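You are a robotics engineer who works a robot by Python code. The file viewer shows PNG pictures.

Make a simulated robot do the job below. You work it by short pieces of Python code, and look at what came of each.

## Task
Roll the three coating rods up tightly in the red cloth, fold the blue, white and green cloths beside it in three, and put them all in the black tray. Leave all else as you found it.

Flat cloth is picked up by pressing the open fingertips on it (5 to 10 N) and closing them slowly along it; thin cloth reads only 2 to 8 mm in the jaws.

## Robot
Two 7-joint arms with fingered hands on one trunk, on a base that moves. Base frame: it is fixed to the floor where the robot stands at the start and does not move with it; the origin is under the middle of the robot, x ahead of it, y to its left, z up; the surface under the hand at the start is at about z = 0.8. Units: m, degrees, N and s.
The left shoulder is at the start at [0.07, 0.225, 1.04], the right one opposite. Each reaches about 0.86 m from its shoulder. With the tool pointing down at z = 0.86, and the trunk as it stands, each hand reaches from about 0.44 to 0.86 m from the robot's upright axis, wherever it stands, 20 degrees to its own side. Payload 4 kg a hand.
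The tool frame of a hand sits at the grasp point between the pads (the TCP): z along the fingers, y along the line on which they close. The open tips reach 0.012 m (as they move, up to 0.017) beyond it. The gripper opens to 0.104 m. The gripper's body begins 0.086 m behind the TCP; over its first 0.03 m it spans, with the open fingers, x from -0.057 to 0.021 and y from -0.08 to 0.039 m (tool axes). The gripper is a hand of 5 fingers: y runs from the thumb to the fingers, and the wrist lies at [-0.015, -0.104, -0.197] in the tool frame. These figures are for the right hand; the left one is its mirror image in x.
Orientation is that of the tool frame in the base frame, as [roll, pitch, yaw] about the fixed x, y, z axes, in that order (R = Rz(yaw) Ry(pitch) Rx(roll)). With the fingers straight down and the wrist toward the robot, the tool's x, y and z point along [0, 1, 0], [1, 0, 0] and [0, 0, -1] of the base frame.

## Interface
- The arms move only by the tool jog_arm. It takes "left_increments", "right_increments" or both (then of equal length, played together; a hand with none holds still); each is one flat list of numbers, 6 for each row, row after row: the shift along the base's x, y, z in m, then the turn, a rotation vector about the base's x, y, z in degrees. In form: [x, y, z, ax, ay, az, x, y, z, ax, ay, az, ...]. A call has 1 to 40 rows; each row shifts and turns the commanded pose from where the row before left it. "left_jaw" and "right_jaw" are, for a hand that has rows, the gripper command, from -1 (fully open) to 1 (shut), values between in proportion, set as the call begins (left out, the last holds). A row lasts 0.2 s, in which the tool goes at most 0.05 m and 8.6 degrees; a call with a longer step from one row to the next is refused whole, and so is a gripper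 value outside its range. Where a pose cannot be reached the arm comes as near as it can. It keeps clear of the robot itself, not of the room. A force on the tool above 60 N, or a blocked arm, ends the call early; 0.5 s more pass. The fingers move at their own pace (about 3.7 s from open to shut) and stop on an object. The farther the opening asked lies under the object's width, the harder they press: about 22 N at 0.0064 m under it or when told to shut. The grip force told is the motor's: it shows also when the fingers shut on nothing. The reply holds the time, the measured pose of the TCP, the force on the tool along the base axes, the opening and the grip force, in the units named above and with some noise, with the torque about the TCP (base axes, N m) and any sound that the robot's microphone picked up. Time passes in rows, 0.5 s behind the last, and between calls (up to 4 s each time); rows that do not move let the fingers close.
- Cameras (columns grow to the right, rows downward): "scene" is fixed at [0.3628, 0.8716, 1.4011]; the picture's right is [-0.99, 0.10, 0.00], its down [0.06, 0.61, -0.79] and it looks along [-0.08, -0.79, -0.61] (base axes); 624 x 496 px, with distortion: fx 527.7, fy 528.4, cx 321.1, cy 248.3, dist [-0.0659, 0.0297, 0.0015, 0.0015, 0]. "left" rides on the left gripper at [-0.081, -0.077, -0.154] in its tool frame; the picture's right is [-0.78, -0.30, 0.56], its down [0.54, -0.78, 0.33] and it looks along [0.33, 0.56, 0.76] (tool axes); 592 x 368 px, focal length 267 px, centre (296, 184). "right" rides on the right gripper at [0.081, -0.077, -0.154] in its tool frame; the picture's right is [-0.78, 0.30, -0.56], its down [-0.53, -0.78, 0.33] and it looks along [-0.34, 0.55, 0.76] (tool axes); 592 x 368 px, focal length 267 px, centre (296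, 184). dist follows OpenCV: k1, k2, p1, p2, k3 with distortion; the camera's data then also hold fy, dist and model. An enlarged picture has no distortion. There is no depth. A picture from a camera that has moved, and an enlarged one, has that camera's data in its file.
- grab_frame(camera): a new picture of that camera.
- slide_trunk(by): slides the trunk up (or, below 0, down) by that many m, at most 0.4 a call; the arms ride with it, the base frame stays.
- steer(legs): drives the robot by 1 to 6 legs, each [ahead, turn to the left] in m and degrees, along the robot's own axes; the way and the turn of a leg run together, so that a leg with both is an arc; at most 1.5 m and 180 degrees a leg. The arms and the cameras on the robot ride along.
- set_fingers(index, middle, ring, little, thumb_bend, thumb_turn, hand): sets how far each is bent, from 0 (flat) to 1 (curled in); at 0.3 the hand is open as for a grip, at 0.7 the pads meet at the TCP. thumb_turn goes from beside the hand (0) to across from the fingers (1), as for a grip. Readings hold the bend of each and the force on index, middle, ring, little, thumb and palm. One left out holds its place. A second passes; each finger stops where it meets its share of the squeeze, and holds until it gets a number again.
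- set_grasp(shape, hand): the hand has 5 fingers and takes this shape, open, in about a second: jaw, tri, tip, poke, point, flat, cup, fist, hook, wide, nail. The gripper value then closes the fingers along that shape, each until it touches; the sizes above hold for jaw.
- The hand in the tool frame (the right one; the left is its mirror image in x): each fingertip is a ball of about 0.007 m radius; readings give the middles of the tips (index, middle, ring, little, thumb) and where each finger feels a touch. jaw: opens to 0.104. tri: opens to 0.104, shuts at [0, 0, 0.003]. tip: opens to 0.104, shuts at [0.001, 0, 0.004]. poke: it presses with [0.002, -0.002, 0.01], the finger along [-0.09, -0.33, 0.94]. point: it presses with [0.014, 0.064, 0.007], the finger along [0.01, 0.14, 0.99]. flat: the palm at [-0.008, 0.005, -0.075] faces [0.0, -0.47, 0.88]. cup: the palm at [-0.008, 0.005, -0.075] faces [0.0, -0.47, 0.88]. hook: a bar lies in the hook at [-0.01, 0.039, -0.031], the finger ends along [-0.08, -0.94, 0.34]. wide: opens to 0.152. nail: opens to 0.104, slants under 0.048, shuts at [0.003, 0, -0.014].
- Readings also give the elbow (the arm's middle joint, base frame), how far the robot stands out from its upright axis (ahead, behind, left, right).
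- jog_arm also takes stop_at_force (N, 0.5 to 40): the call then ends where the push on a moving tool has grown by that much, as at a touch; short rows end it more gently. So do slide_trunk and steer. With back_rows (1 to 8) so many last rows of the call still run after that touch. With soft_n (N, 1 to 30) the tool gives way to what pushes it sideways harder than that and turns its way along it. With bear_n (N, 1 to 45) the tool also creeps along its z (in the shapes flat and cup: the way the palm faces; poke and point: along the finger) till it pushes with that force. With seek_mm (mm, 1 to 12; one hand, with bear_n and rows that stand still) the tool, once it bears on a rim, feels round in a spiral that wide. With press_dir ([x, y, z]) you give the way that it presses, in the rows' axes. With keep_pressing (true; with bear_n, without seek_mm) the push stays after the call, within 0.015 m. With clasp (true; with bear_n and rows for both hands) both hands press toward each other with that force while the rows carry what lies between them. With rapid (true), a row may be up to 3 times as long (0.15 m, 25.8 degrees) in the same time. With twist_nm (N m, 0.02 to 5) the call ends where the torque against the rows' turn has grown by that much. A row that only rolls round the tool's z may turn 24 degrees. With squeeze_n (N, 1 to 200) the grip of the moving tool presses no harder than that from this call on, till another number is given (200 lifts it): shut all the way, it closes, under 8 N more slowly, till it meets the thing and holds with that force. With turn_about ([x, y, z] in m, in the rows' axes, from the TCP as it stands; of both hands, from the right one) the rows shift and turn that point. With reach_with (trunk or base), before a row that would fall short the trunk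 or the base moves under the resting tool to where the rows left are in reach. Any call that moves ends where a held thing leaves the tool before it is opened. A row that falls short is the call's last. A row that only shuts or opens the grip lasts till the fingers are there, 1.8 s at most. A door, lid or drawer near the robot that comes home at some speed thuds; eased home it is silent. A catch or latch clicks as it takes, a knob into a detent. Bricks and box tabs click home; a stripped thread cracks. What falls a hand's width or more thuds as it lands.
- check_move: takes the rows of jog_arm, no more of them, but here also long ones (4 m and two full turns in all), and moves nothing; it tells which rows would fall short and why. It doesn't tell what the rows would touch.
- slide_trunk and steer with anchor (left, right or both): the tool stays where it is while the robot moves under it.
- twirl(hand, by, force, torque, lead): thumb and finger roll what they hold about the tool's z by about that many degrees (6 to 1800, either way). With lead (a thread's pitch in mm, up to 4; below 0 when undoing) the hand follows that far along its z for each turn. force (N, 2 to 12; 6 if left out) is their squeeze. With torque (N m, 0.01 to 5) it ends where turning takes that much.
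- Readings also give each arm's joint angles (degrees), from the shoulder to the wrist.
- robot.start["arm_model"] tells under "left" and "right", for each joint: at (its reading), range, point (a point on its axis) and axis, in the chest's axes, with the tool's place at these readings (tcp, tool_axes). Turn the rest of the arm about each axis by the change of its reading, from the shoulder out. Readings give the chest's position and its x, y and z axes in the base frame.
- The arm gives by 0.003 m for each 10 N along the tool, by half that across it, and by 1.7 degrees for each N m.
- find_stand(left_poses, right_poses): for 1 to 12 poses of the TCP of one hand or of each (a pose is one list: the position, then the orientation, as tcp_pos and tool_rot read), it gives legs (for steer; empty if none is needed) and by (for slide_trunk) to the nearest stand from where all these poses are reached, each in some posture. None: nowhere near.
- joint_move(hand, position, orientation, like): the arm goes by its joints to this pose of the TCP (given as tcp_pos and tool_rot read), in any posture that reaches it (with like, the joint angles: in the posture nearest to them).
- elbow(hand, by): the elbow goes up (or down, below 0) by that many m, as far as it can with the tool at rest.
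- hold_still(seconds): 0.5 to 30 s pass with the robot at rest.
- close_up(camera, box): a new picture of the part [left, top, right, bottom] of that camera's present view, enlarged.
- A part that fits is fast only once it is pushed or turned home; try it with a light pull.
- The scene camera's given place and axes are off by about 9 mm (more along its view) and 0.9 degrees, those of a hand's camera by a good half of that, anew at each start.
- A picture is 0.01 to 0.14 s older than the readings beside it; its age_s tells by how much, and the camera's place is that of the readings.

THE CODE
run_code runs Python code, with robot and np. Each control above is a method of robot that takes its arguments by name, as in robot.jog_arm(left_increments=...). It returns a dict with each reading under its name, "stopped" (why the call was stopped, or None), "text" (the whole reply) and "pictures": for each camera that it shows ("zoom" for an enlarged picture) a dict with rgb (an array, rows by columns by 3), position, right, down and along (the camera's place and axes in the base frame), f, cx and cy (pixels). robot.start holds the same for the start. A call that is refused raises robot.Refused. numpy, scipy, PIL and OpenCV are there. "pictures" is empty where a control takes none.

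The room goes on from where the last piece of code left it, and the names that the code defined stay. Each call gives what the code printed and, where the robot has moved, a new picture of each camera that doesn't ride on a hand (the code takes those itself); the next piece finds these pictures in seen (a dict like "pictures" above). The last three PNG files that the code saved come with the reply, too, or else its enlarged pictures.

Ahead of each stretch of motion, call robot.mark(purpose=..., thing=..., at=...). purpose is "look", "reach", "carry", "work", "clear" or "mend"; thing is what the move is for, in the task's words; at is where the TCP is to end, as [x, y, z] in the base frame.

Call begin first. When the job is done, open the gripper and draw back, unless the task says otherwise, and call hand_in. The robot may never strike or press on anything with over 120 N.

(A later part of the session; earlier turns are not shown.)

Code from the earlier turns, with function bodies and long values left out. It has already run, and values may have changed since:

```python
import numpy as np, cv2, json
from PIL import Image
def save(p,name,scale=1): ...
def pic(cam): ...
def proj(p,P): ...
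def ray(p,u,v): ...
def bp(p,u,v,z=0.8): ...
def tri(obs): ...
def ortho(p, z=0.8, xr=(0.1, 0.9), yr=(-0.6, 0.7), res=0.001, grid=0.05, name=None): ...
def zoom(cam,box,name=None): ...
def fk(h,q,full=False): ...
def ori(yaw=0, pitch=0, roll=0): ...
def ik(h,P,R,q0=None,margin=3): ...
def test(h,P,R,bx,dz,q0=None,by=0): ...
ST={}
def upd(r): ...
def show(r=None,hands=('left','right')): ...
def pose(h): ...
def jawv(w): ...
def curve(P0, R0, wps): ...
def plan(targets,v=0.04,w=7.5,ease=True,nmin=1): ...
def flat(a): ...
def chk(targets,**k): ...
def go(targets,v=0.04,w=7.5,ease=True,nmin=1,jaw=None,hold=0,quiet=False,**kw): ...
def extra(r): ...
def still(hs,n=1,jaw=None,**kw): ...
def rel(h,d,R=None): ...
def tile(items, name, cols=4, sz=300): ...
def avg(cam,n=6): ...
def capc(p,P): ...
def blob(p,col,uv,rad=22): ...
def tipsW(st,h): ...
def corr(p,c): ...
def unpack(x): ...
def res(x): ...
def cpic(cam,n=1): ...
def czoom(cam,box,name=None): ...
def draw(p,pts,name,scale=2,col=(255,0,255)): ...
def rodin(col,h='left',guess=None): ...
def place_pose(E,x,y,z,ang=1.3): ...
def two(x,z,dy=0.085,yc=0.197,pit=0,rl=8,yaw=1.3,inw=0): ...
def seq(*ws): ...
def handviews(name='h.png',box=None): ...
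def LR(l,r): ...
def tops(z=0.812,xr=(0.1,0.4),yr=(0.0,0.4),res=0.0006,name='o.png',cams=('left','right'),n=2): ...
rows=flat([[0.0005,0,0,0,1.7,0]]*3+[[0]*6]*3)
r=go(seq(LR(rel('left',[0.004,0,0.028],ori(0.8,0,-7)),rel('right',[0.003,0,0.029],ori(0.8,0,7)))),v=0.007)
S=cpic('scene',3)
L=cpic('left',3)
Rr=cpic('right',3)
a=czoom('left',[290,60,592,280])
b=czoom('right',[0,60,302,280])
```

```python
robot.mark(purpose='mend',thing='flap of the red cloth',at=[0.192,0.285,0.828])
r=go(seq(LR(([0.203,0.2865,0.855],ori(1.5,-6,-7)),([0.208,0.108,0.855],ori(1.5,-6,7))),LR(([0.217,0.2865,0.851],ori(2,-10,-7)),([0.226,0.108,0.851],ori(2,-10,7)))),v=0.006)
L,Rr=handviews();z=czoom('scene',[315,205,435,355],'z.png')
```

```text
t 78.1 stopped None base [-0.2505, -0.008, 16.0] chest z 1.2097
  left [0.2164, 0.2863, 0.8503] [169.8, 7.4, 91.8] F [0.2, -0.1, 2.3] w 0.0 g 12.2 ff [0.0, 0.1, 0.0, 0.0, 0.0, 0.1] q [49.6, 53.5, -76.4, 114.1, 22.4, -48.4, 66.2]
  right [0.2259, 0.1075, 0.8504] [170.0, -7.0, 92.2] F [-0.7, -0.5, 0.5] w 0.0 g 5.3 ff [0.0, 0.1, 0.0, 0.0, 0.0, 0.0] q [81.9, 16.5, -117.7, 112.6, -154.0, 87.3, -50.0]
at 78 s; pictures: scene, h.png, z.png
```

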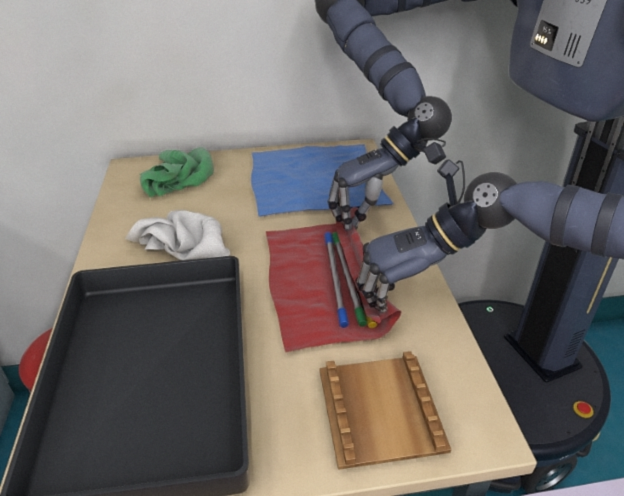

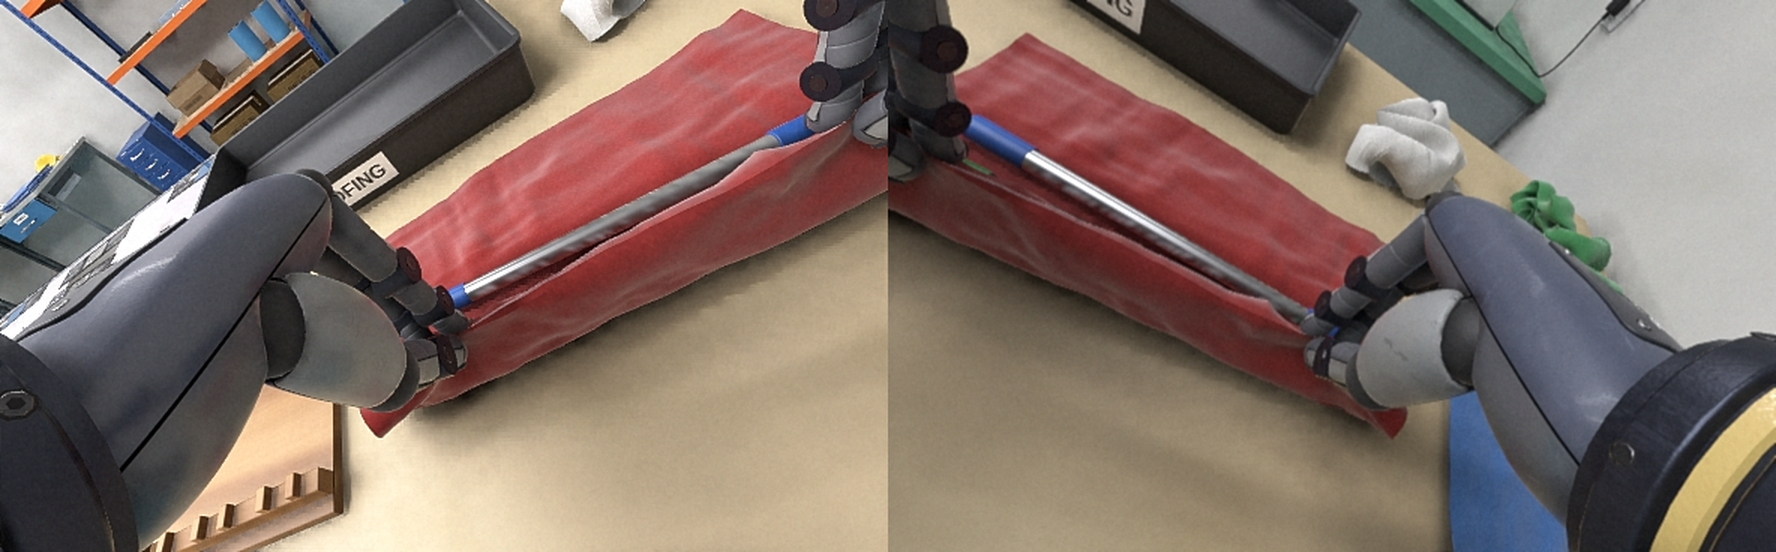

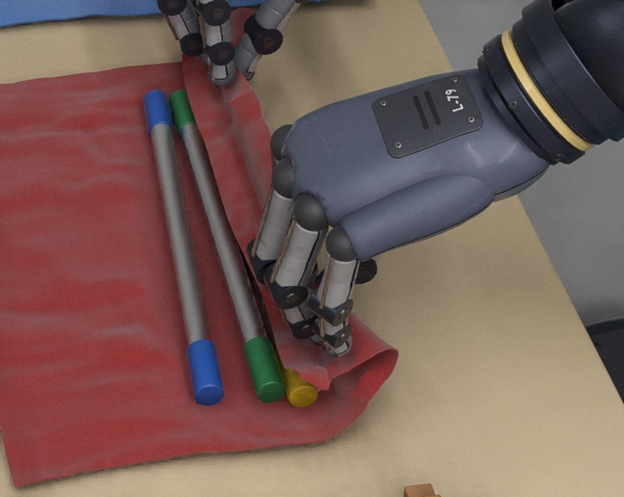

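```python
r=go(seq(LR(([0.221,0.2865,0.860],ori(3,-18,-7)),([0.231,0.108,0.859],ori(3,-18,7))),LR(([0.243,0.2865,0.852],ori(3,-20,-7)),([0.253,0.108,0.851],ori(3,-20,7)))),v=0.006)
L,Rr=handviews();z=czoom('scene',[300,205,420,355],'z.png')
S=cpic('scene',3);ortho(S,z=0.808,xr=(0.12,0.42),yr=(0.0,0.4),res=0.0005,name='o.png');
```

```text
t 79.9 stopped None base [-0.2505, -0.008, 16.0] chest z 1.2097
  left [0.2433, 0.2866, 0.8518] [160.4, 6.6, 93.0] F [1.1, 0.5, 2.0] w 0.0 g 11.7 ff [0.0, 0.0, 0.1, 0.1, 0.1, 0.0] q [43.5, 50.8, -72.5, 112.1, 5.8, -46.1, 73.9]
  right [0.2531, 0.108, 0.8515] [159.9, -7.1, 93.0] F [-1.1, 0.2, 0.8] w 0.0 g 4.8 ff [0.1, 0.1, 0.0, 0.1, 0.0, 0.1] q [81.4, 14.3, -121.9, 109.9, -163.0, 91.2, -46.4]
at 83 s; pictures: scene, h.png, z.png, o.png
```

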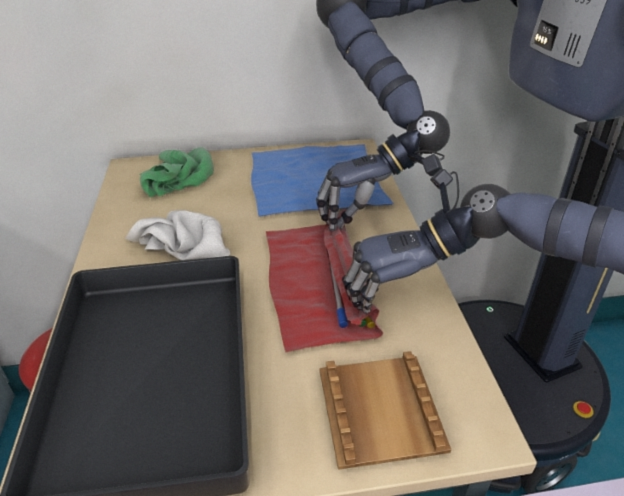

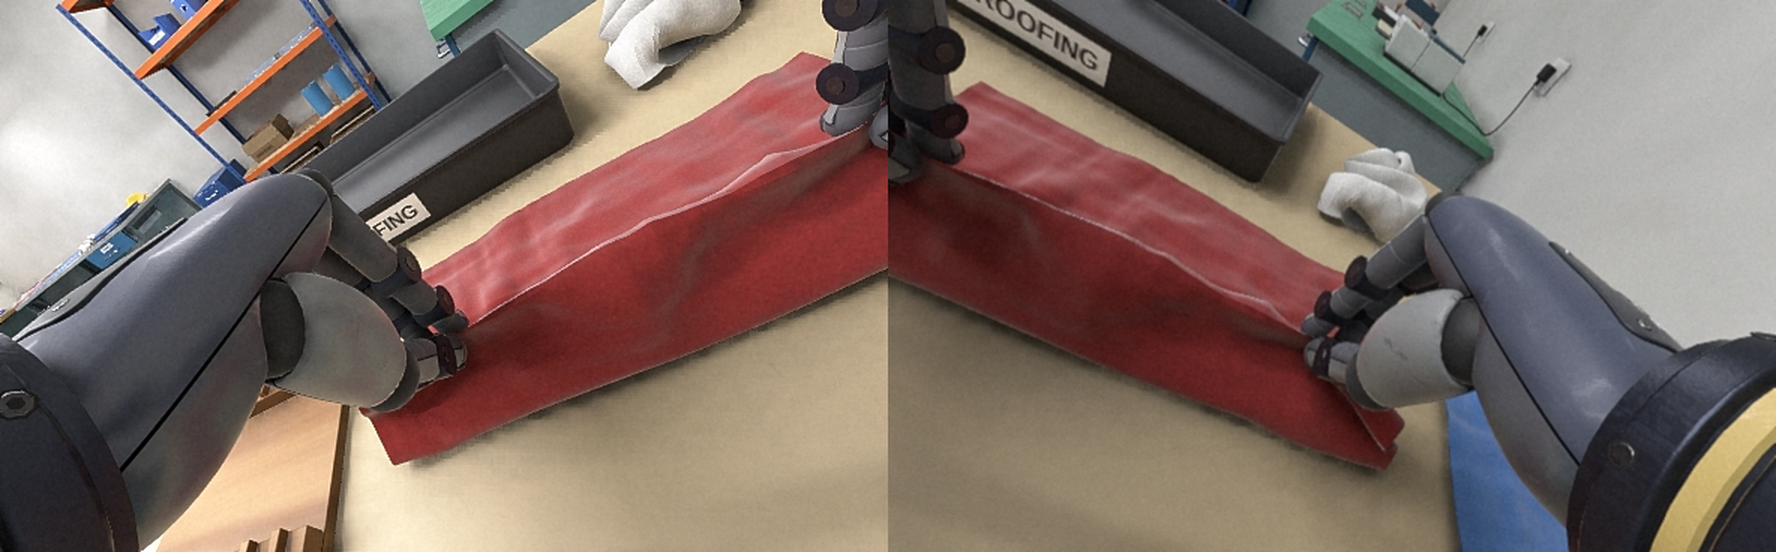

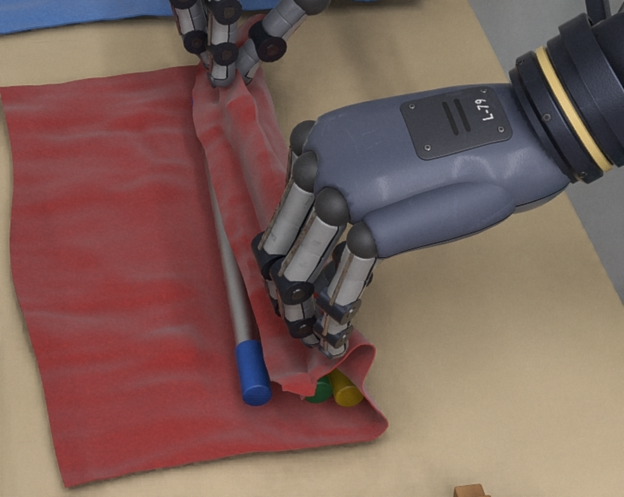

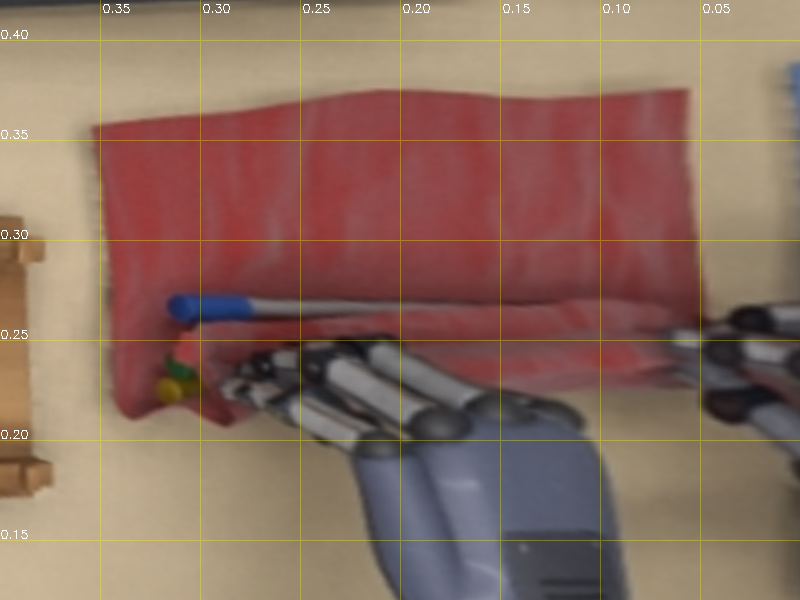

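```python
L,Rr=tops(0.81,xr=(0.17,0.33),yr=(0.03,0.36),res=0.0004,name='o0.png')
tl,tr=tipsW(ST,'left'),tipsW(ST,'right');print(tl.round(4),tr.round(4))
oL=pose('left')[0]-tl[4];oR=pose('right')[0]-tr[4]
def th(xl,xr,z): return LR((np.array([xl,tl[4,1],z])+oL,None),(np.array([xr,tr[4,1],z])+oR,None))
r=go(seq(th(0.233,0.243,0.830),th(0.231,0.241,0.8232)),v=[0.008,0.003])
print(tipsW(ST,'left').round(4),tipsW(ST,'right').round(4))
z=czoom('scene',[300,205,420,355],'z0.png')
```

```text
[[0.2471 0.2809 0.8489]
 [0.2441 0.2975 0.8469]
 [0.2428 0.3143 0.8493]
 [0.2382 0.3298 0.8585]
 [0.2357 0.2856 0.8467]] [[0.2579 0.1162 0.8493]
 [0.2599 0.0977 0.8498]
 [0.2596 0.081  0.8492]
 [0.2528 0.0637 0.8576]
 [0.2474 0.1082 0.8463]]
t 84.1 stopped None base [-0.2505, -0.008, 16.0] chest z 1.2099
  left [0.2384, 0.2857, 0.8296] [160.3, 6.6, 92.9] F [0.2, 0.9, 2.7] w 0.0 g 12.4 ff [0.0, 0.0, 0.0, 0.1, 0.0, 0.0] q [40.3, 49.9, -72.2, 110.1, 1.8, -44.2, 75.5]
  right [0.2458, 0.1082, 0.8284] [159.9, -7.1, 93.0] F [-0.4, -0.1, 2.4] w 0.0 g 5.5 ff [0.0, 0.0, 0.1, 0.1, 0.0, 0.0] q [79.4, 12.5, -124.4, 107.7, -164.5, 90.9, -43.8]
[[0.2422 0.28   0.8267]
 [0.2393 0.2966 0.8247]
 [0.2379 0.3134 0.8271]
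 [0.2333 0.329  0.8363]
 [0.2308 0.2847 0.8245]] [[0.2506 0.1164 0.8262]
 [0.2526 0.0979 0.8267]
 [0.2523 0.0812 0.8261]
 [0.2455 0.0639 0.8345]
 [0.2401 0.1084 0.8232]]
at 85 s; pictures: scene, o0.png, z0.png
```

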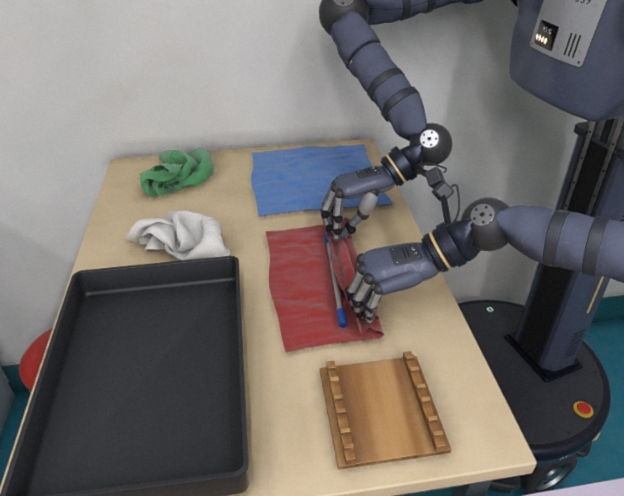

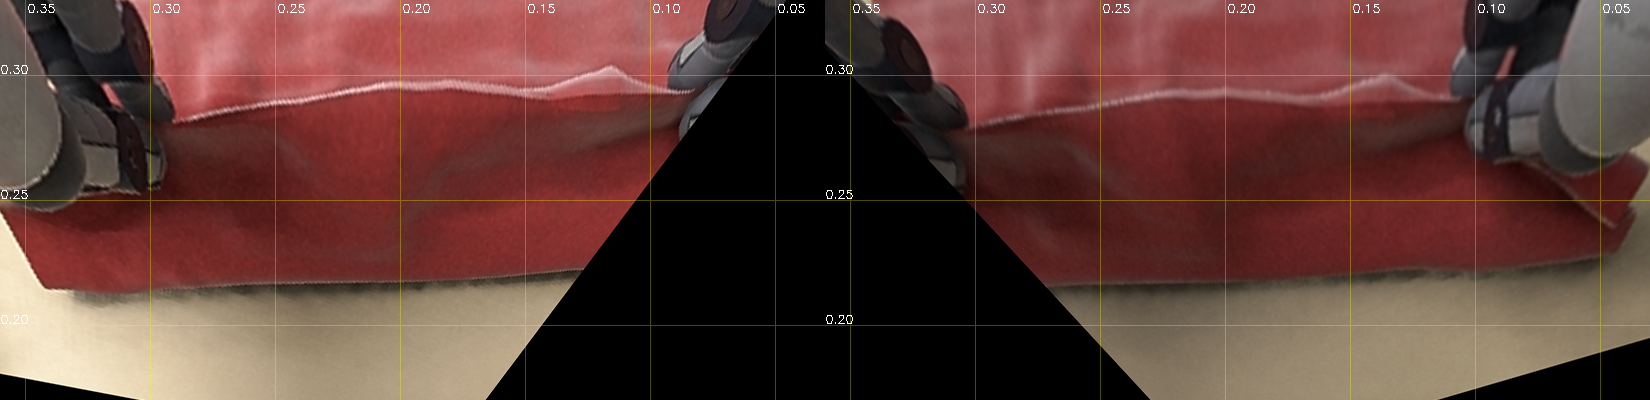

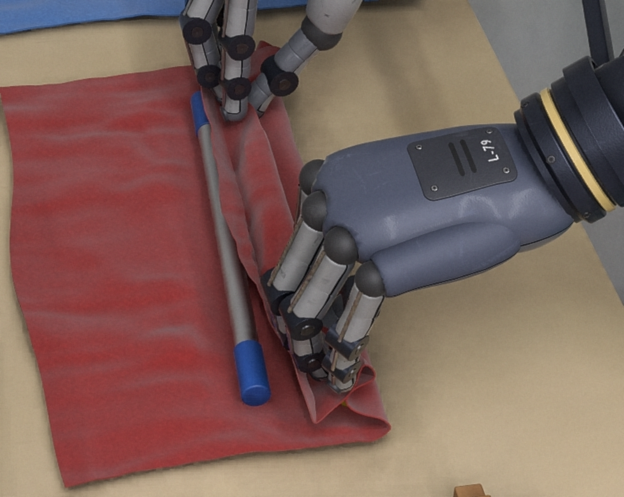

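```python
rows=flat([[-0.004,0,-0.0002,0,0,0]]*3+[[-0.004,0,0,0,0,0]]*4+[[-0.002,0,0,0,0,0]])
r=upd(robot.jog_arm(left_increments=rows,right_increments=rows));show();extra(r)
print(tipsW(ST,'left').round(4),tipsW(ST,'right').round(4))
L,Rr=handviews();z=czoom('scene',[300,205,420,355],'z.png');z2=czoom('scene',[335,295,405,350],'z2.png')
```

```text
t 86.7 stopped None base [-0.2505, -0.008, 16.0] chest z 1.2096
  left [0.2085, 0.2853, 0.8297] [160.3, 6.6, 92.9] F [0.3, 1.2, 5.1] w 0.0 g 12.5 ff [0.0, 0.1, 0.0, 0.1, 0.0, 0.0] q [36.7, 53.4, -71.3, 115.3, -1.4, -45.4, 77.6]
  right [0.2157, 0.1079, 0.8276] [159.9, -7.1, 93.0] F [1.1, -0.8, 0.1] w 0.0 g 4.9 ff [0.1, 0.1, 0.0, 0.1, 0.0, 0.0] q [78.6, 10.2, -125.4, 110.8, -164.1, 95.7, -41.0]
[[0.213  0.2788 0.8268]
 [0.2107 0.2953 0.8251]
 [0.208  0.313  0.8272]
 [0.2034 0.3286 0.8364]
 [0.2021 0.2837 0.8243]] [[0.2209 0.1142 0.8264]
 [0.2225 0.0976 0.8259]
 [0.2222 0.0809 0.8253]
 [0.2154 0.0636 0.8337]
 [0.2111 0.1071 0.8225]]
at 87 s; pictures: scene, h.png, z.png, z2.png
```

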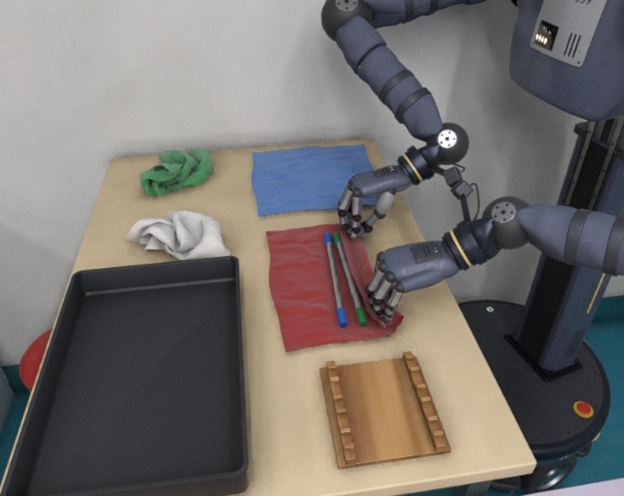

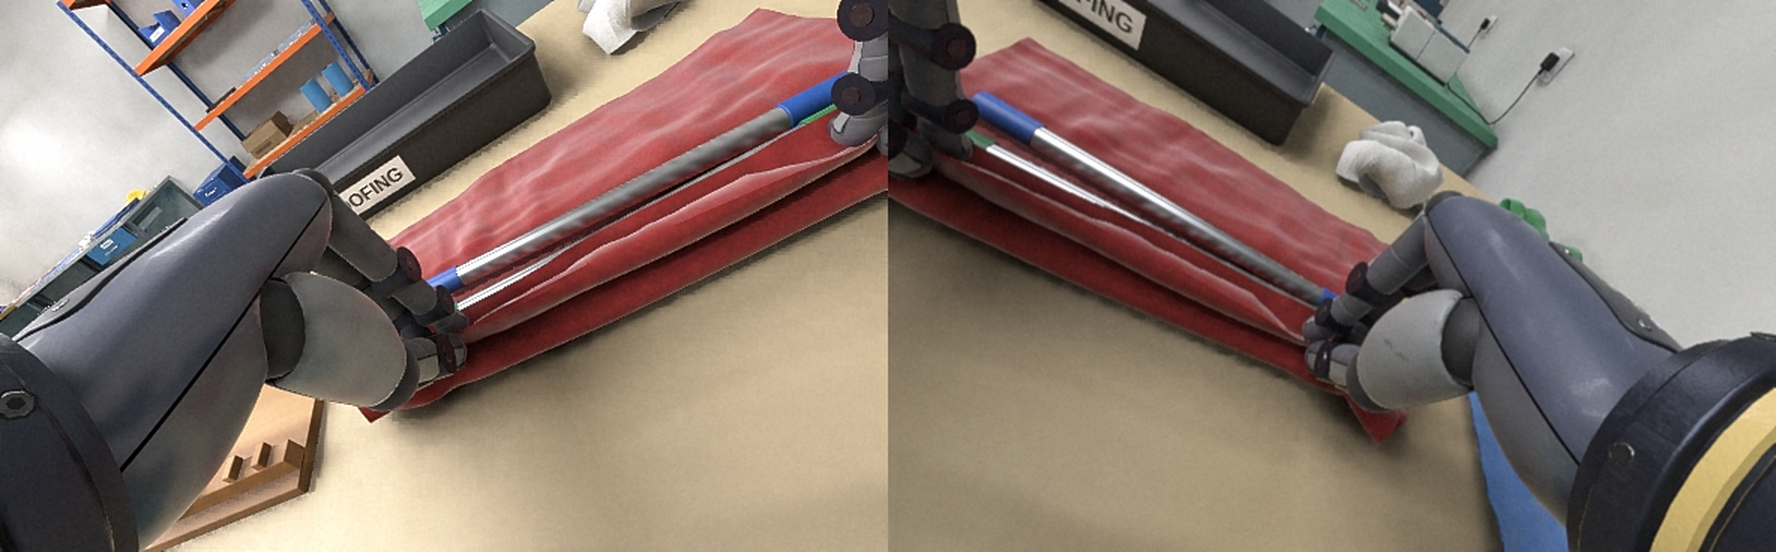

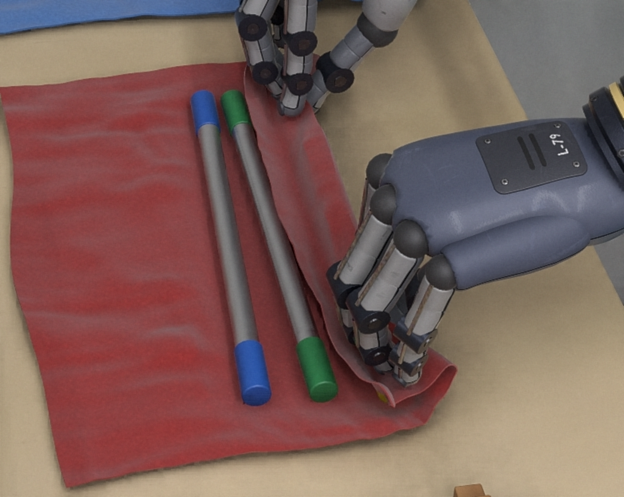

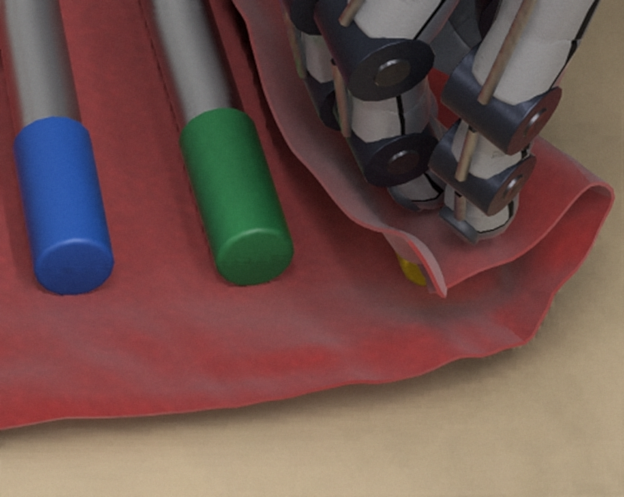

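```python
r=go(seq(LR(([0.211,0.2855,0.831],ori(3,-12,-7)),([0.220,0.108,0.831],ori(3,-12,7)))),v=0.003,w=3,ease=False,hold=3,jaw={'left':jawv(0.026),'right':jawv(0.026)})
print(tipsW(ST,'left').round(4),tipsW(ST,'right').round(4))
L,Rr=tops(0.812,xr=(0.15,0.31),yr=(0.03,0.36),res=0.0004)
L,Rr=handviews();z=czoom('scene',[300,205,420,355],'z.png')
```

```text
t 88.4 stopped None base [-0.2505, -0.008, 16.0] chest z 1.2096
  left [0.2108, 0.2862, 0.8292] [167.8, 7.3, 93.1] F [0.3, 1.5, 1.4] w 0.0243 g 0.1 ff [0.0, 0.0, 0.1, 0.0, 0.1, 0.0] q [43.4, 52.9, -73.9, 113.6, 14.2, -47.3, 69.8]
  right [0.2206, 0.1077, 0.8309] [167.8, -6.8, 93.1] F [-1.6, -0.8, -0.3] w 0.0259 g 0.0 ff [0.1, 0.0, 0.0, 0.0, 0.0, 0.1] q [81.3, 13.8, -122.2, 111.3, -157.2, 87.6, -45.8]
[[0.2324 0.2816 0.8308]
 [0.2304 0.2982 0.8283]
 [0.2293 0.3156 0.8303]
 [0.2285 0.3318 0.8395]
 [0.1907 0.2839 0.8217]] [[0.2404 0.1142 0.8316]
 [0.2416 0.0977 0.8301]
 [0.2418 0.0811 0.8314]
 [0.2431 0.0643 0.8421]
 [0.2009 0.1084 0.8238]]
at 88 s; pictures: scene, o.png, h.png, z.png
```

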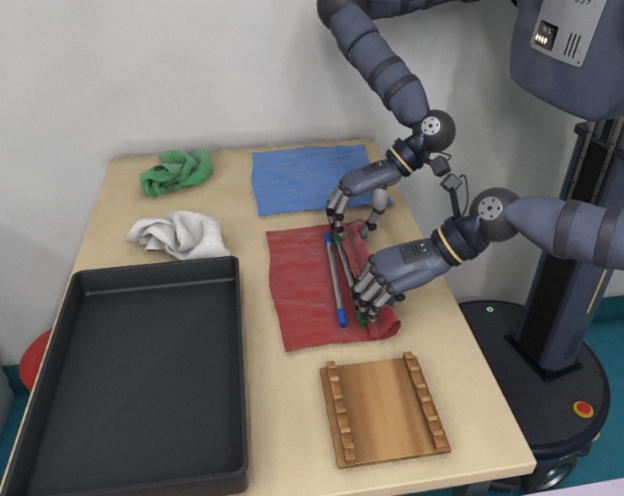

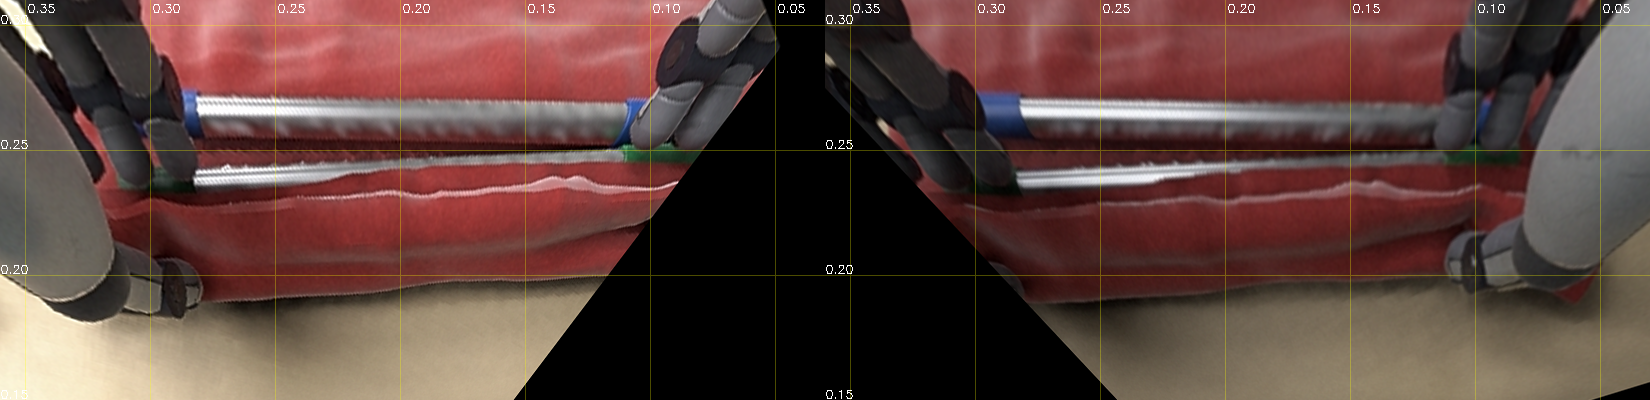

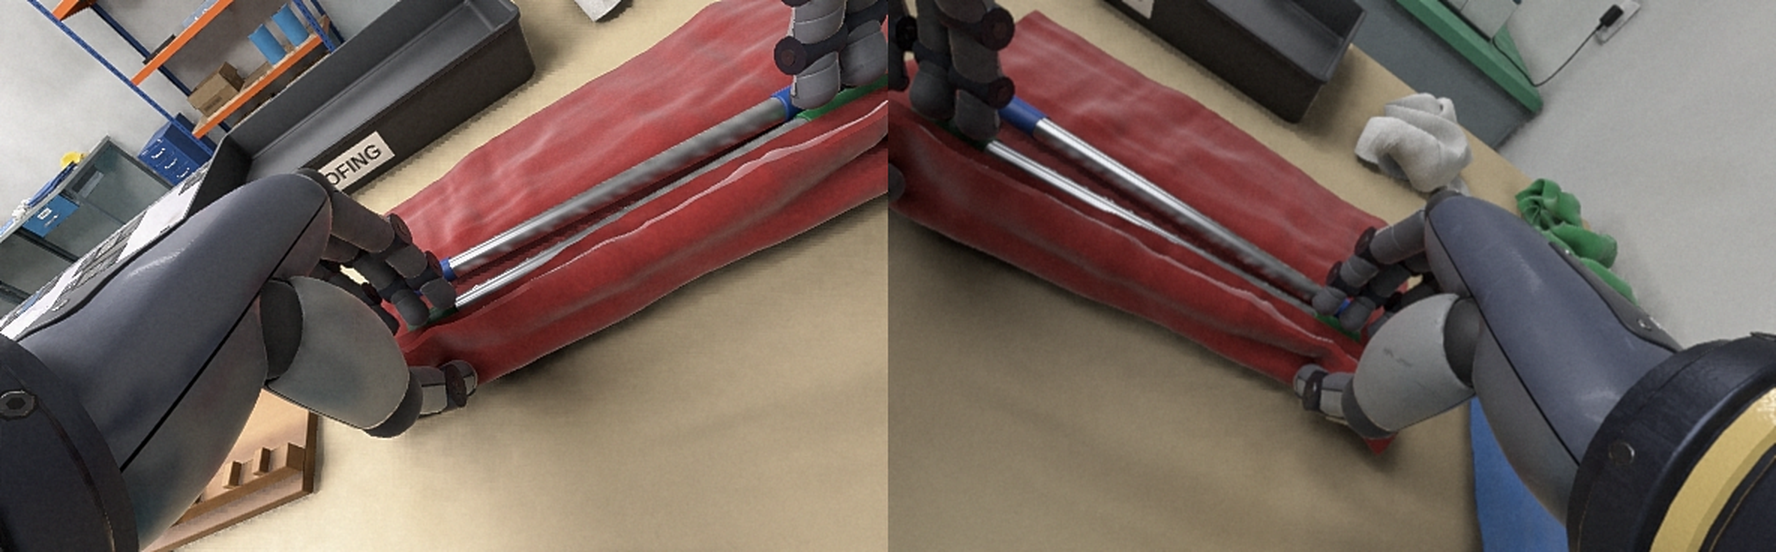

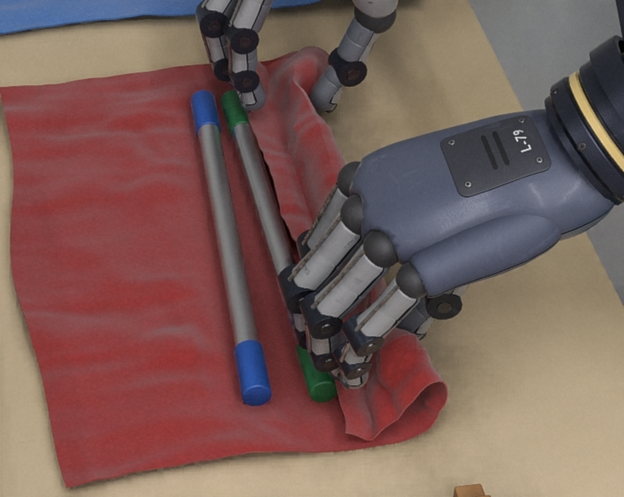

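```python
def tipoff(h,R,which):
    t=np.array(ST[h+'_fingertips'])[which].mean(0);return R@t
def fing(xl,xr,z,pit,yl=0.2855,yr=0.108,rl=7,yaw=3):
    o={}
    for h,x,y,s in(('left',xl,yl,-1),('right',xr,yr,1)):
        R=ori(yaw,pit,s*rl);d=tipoff(h,R,[0,1]);o[h]=(np.array([x-d[0],y,z-d[2]]),R)
    return o
r=go(seq(fing(0.2215,0.233,0.825,-12),fing(0.2195,0.231,0.818,-10),fing(0.210,0.221,0.8125,-3),fing(0.195,0.205,0.8118,0),fing(0.182,0.191,0.8118,0)),v=0.005,w=3)
print(tipsW(ST,'left').round(4),tipsW(ST,'right').round(4))
L,Rr=handviews();z=czoom('scene',[330,205,450,355],'z.png');z2=czoom('scene',[365,290,440,350],'z2.png')
```

```text
t 91.4 stopped None base [-0.2505, -0.008, 16.0] chest z 1.2096
  left [0.1621, 0.2861, 0.8164] [180.0, 6.7, 93.2] F [0.9, -0.1, -0.2] w 0.0247 g 0.1 ff [0.0, 0.1, 0.0, 0.0, 0.1, 0.0] q [46.5, 55.6, -76.8, 116.8, 29.1, -53.3, 62.5]
  right [0.171, 0.1085, 0.8159] [-179.6, -6.8, 92.6] F [1.9, 0.0, 0.1] w 0.0261 g 0.0 ff [0.1, 0.0, 0.1, 0.0, 0.1, 0.0] q [79.9, 14.8, -119.0, 113.7, -148.1, 82.7, -48.1]
[[0.1834 0.281  0.8134]
 [0.1814 0.2976 0.8114]
 [0.1816 0.3155 0.8126]
 [0.1826 0.3312 0.8226]
 [0.1409 0.2843 0.8132]] [[0.1904 0.1154 0.8122]
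 [0.1917 0.0992 0.8114]
 [0.1925 0.0827 0.8128]
 [0.1962 0.0656 0.8224]
 [0.1502 0.1088 0.8132]]
at 91 s; pictures: scene, h.png, z.png, z2.png
```

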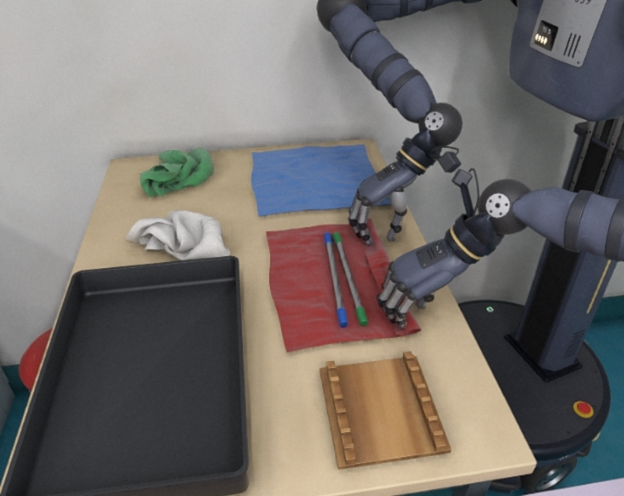

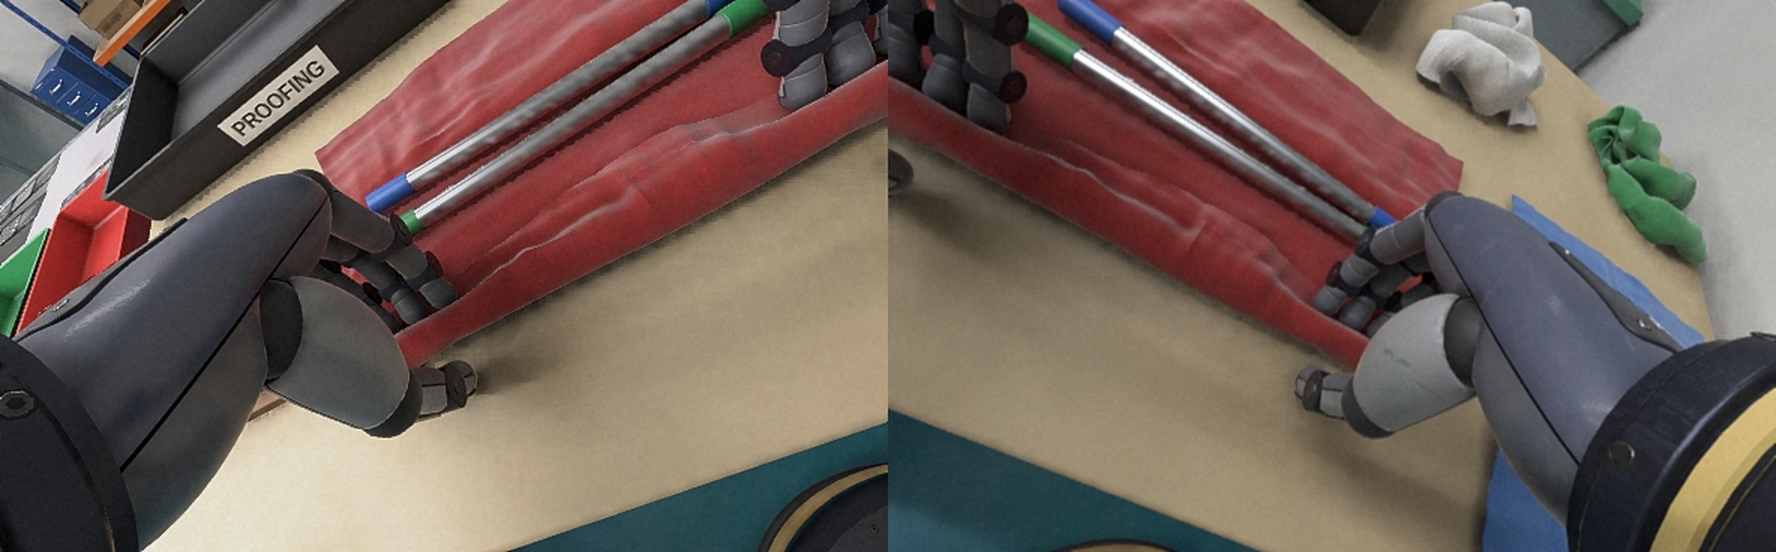

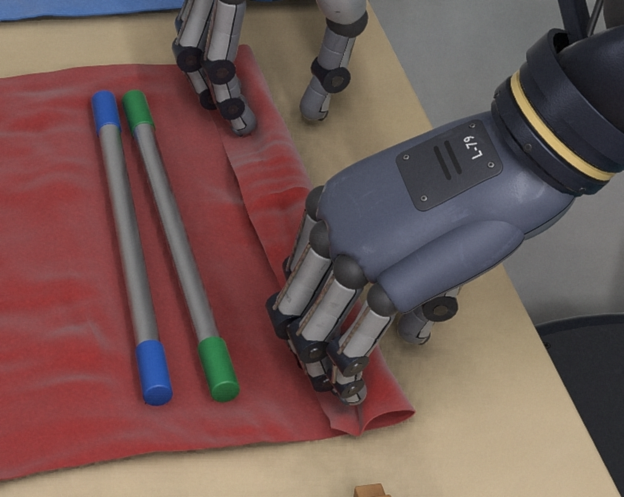

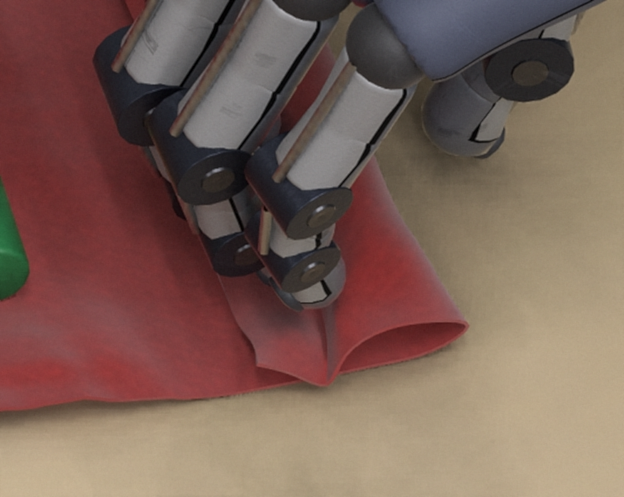

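```python
robot.mark(purpose='work',thing='yellow rod in the red cloth',at=[0.167,0.286,0.813])
r=go(seq(fing(0.182,0.191,0.8098,-3,rl=6)),v=0.002,w=2,ease=False)
r=still(['left','right'],4,bear_n=7)
print(tipsW(ST,'left').round(4),tipsW(ST,'right').round(4))
rows=flat([[0.0018,0,0,0,0,0]]*3+[[0]*6]*3)
r=upd(robot.jog_arm(left_increments=rows,right_increments=rows,left_jaw=1,right_jaw=1,bear_n=7,squeeze_n=12));show();extra(r)
print(tipsW(ST,'left').round(4),tipsW(ST,'right').round(4))
L,Rr=handviews();z=czoom('scene',[330,205,450,355],'z.png');z2=czoom('scene',[365,290,440,350],'z2.png')
```

```text
t 92.4 stopped None base [-0.2505, -0.008, 16.0] chest z 1.2104
  left [0.1623, 0.285, 0.8148] [176.7, 6.1, 92.9] F [2.0, 1.4, 4.0] w 0.0238 g 0.1 ff [0.0, 0.0, 0.0, 0.0, 0.1, 0.0] q [45.1, 56.1, -77.7, 117.8, 22.6, -51.8, 66.2]
  right [0.171, 0.1079, 0.8139] [176.8, -6.3, 93.1] F [2.0, -0.3, 3.9] w 0.025 g 0.1 ff [0.0, 0.1, 0.0, 0.0, 0.4, 0.0] q [79.2, 13.1, -120.6, 113.7, -151.3, 85.9, -46.2]
t 93.5 stopped None base [-0.2505, -0.008, 16.0] chest z 1.2105
  left [0.1617, 0.2854, 0.8144] [176.7, 6.1, 92.9] F [0.6, 1.7, 7.8] w 0.0248 g 0.0 ff [0.1, 0.0, 0.0, 0.1, 4.3, 0.0] q [45.1, 56.1, -77.6, 117.6, 22.7, -51.6, 66.1]
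  right [0.1702, 0.108, 0.8135] [176.9, -6.3, 93.0] F [1.7, -1.2, 7.2] w 0.0263 g 0.0 ff [0.0, 0.1, 0.0, 0.0, 3.9, 0.0] q [79.1, 13.1, -120.6, 113.5, -151.3, 85.8, -46.2]
[[0.1832 0.2803 0.8126]
 [0.1814 0.2957 0.8096]
 [0.1813 0.3148 0.8121]
 [0.1818 0.3305 0.8224]
 [0.1407 0.2837 0.81  ]] [[0.1898 0.1148 0.811 ]
 [0.192  0.0984 0.8098]
 [0.1918 0.0822 0.8118]
 [0.1949 0.0652 0.8217]
 [0.1497 0.1083 0.8095]]
t 95.2 stopped None base [-0.2505, -0.008, 16.0] chest z 1.2104
  left [0.1681, 0.2847, 0.8165] [176.5, 6.1, 92.7] F [2.6, 1.3, 8.8] w 0.0013 g 11.9 ff [0.7, 0.1, 0.3, 0.0, 0.4, 0.0] q [45.7, 55.5, -77.5, 116.9, 23.4, -51.6, 65.4]
  right [0.1758, 0.1081, 0.8142] [176.8, -6.3, 93.2] F [0.4, -1.5, 5.4] w 0.0052 g 12.0 ff [0.5, 0.1, 0.1, 0.1, 1.2, 0.0] q [79.5, 13.4, -120.5, 113.1, -151.2, 85.0, -46.8]
[[0.1724 0.2774 0.8119]
 [0.1729 0.2951 0.8112]
 [0.1709 0.3124 0.8121]
 [0.1675 0.329  0.8239]
 [0.1466 0.2837 0.8113]] [[0.1851 0.1152 0.8111]
 [0.1875 0.0993 0.8098]
 [0.1804 0.0806 0.8112]
 [0.1816 0.0633 0.8217]
 [0.1596 0.1077 0.8089]]
at 96 s; pictures: scene, h.png, z.png, z2.png
```

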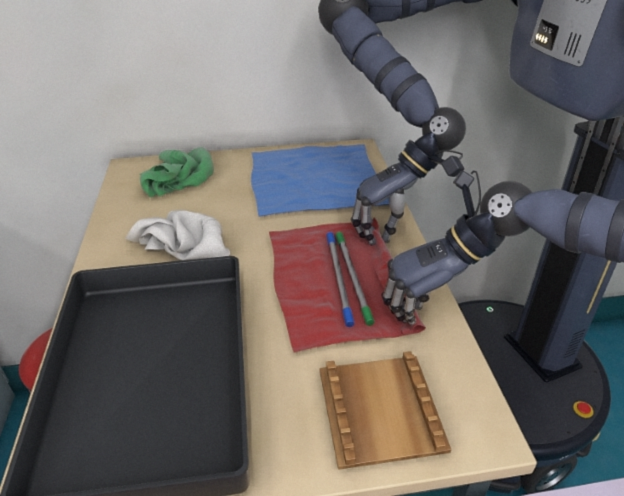

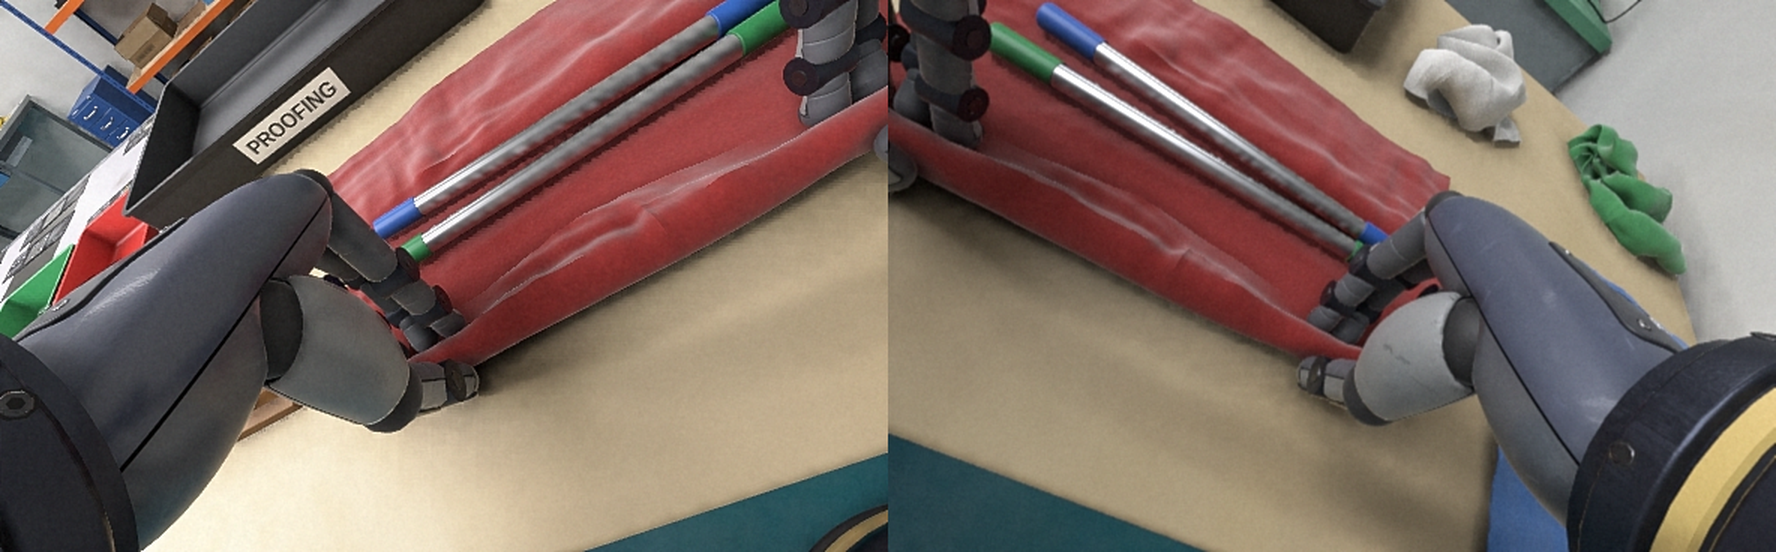

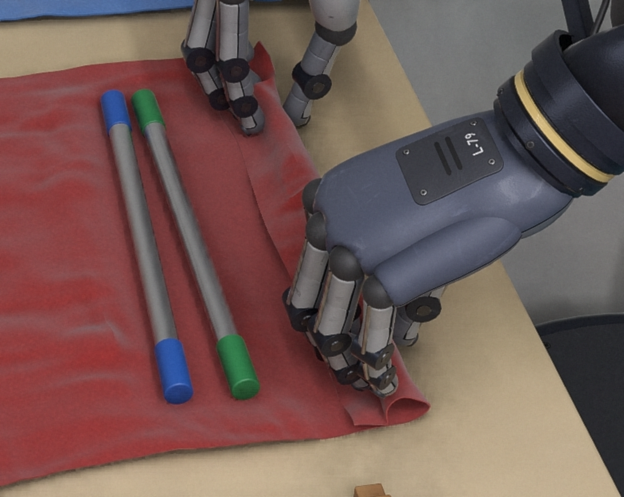

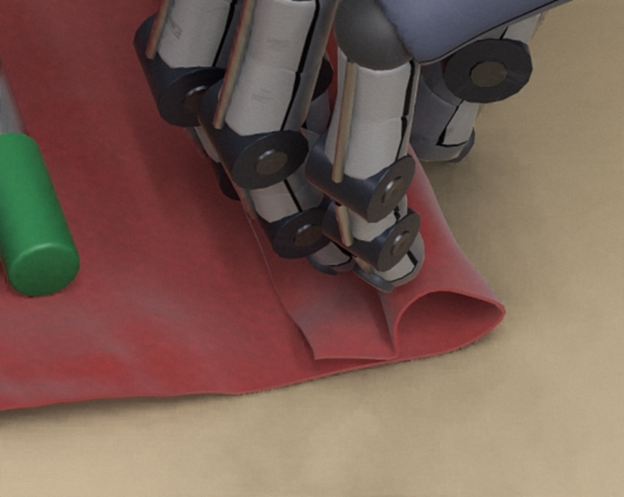

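```python
def tz():
    for h in('left','right'):
        t=tipsW(ST,h);print('  ',h,'x',t[[0,1,2,4],0].round(4),'z',t[[0,1,2,4],2].round(4),'gap',round(float(t[:2,0].mean()-t[4,0]),4))
r=still(['left','right'],6,jaw={'left':1,'right':1},bear_n=11,squeeze_n=6);tz()
r=still(['left','right'],3,jaw={'left':1,'right':1},squeeze_n=10);tz()
rows=flat([[0,0,0.002,0,0.6,0]]*4+[[0]*6]*2)
r=upd(robot.jog_arm(left_increments=rows,right_increments=rows));show();extra(r);tz()
L,Rr=handviews();z2=czoom('scene',[365,290,440,350],'z2.png')
```

```text
t 97.2 stopped None base [-0.2505, -0.008, 16.0] chest z 1.2104
  left [0.1685, 0.2847, 0.8172] [176.4, 6.2, 92.8] F [2.4, 1.3, 11.0] w 0.0 g 6.0 ff [1.2, 0.2, 0.1, 0.0, 0.4, 0.0] q [45.7, 55.5, -77.4, 116.9, 23.4, -51.6, 65.5]
  right [0.1757, 0.1081, 0.8144] [176.7, -6.5, 93.1] F [0.8, -1.6, 10.9] w 0.004 g 5.9 ff [1.5, 0.4, 0.0, 0.0, 2.5, 0.0] q [79.4, 13.5, -120.5, 113.1, -151.3, 85.0, -46.7]
   left x [0.1723 0.1721 0.17   0.146 ] z [0.8138 0.8118 0.8138 0.8113] gap 0.0262
   right x [0.1846 0.188  0.1796 0.1595] z [0.8102 0.8094 0.81   0.8091] gap 0.0268
t 98.3 stopped None base [-0.2505, -0.008, 16.0] chest z 1.2104
  left [0.1681, 0.2844, 0.8178] [176.4, 6.2, 92.7] F [2.0, 1.3, 12.3] w 0.0 g 9.4 ff [1.2, 0.3, 0.1, 0.0, 0.5, 0.0] q [45.7, 55.5, -77.4, 117.0, 23.5, -51.6, 65.4]
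  right [0.1756, 0.1082, 0.8145] [176.7, -6.4, 93.1] F [0.6, -1.2, 10.8] w 0.0031 g 9.8 ff [2.0, 0.4, 0.1, 0.1, 1.7, 0.0] q [79.4, 13.4, -120.5, 113.1, -151.3, 85.0, -46.7]
   left x [0.172  0.1715 0.1705 0.1466] z [0.8147 0.8129 0.8142 0.8118] gap 0.0252
   right x [0.1845 0.1874 0.1795 0.1588] z [0.8103 0.8084 0.8102 0.8094] gap 0.0272
t 99.9 stopped None base [-0.2505, -0.008, 16.0] chest z 1.2105
  left [0.1679, 0.2842, 0.8229] [179.3, 6.2, 93.2] F [2.3, 0.7, 8.2] w 0.0 g 4.7 ff [0.3, 0.2, 0.0, 0.0, 0.4, 0.0] q [47.9, 55.0, -77.5, 116.8, 28.7, -54.0, 63.1]
  right [0.1763, 0.1086, 0.8203] [178.9, -6.5, 93.1] F [1.7, 0.3, 4.5] w 0.002 g 5.1 ff [0.7, 0.5, 0.0, 0.0, 0.6, 0.0] q [80.5, 14.5, -119.3, 113.5, -148.6, 83.2, -48.5]
   left x [0.1658 0.171  0.1682 0.1515] z [0.8219 0.8178 0.8197 0.819 ] gap 0.0169
   right x [0.1839 0.1866 0.1801 0.1634] z [0.8163 0.8142 0.8158 0.8171] gap 0.0219
at 100 s; pictures: scene, h.png, z2.png
```

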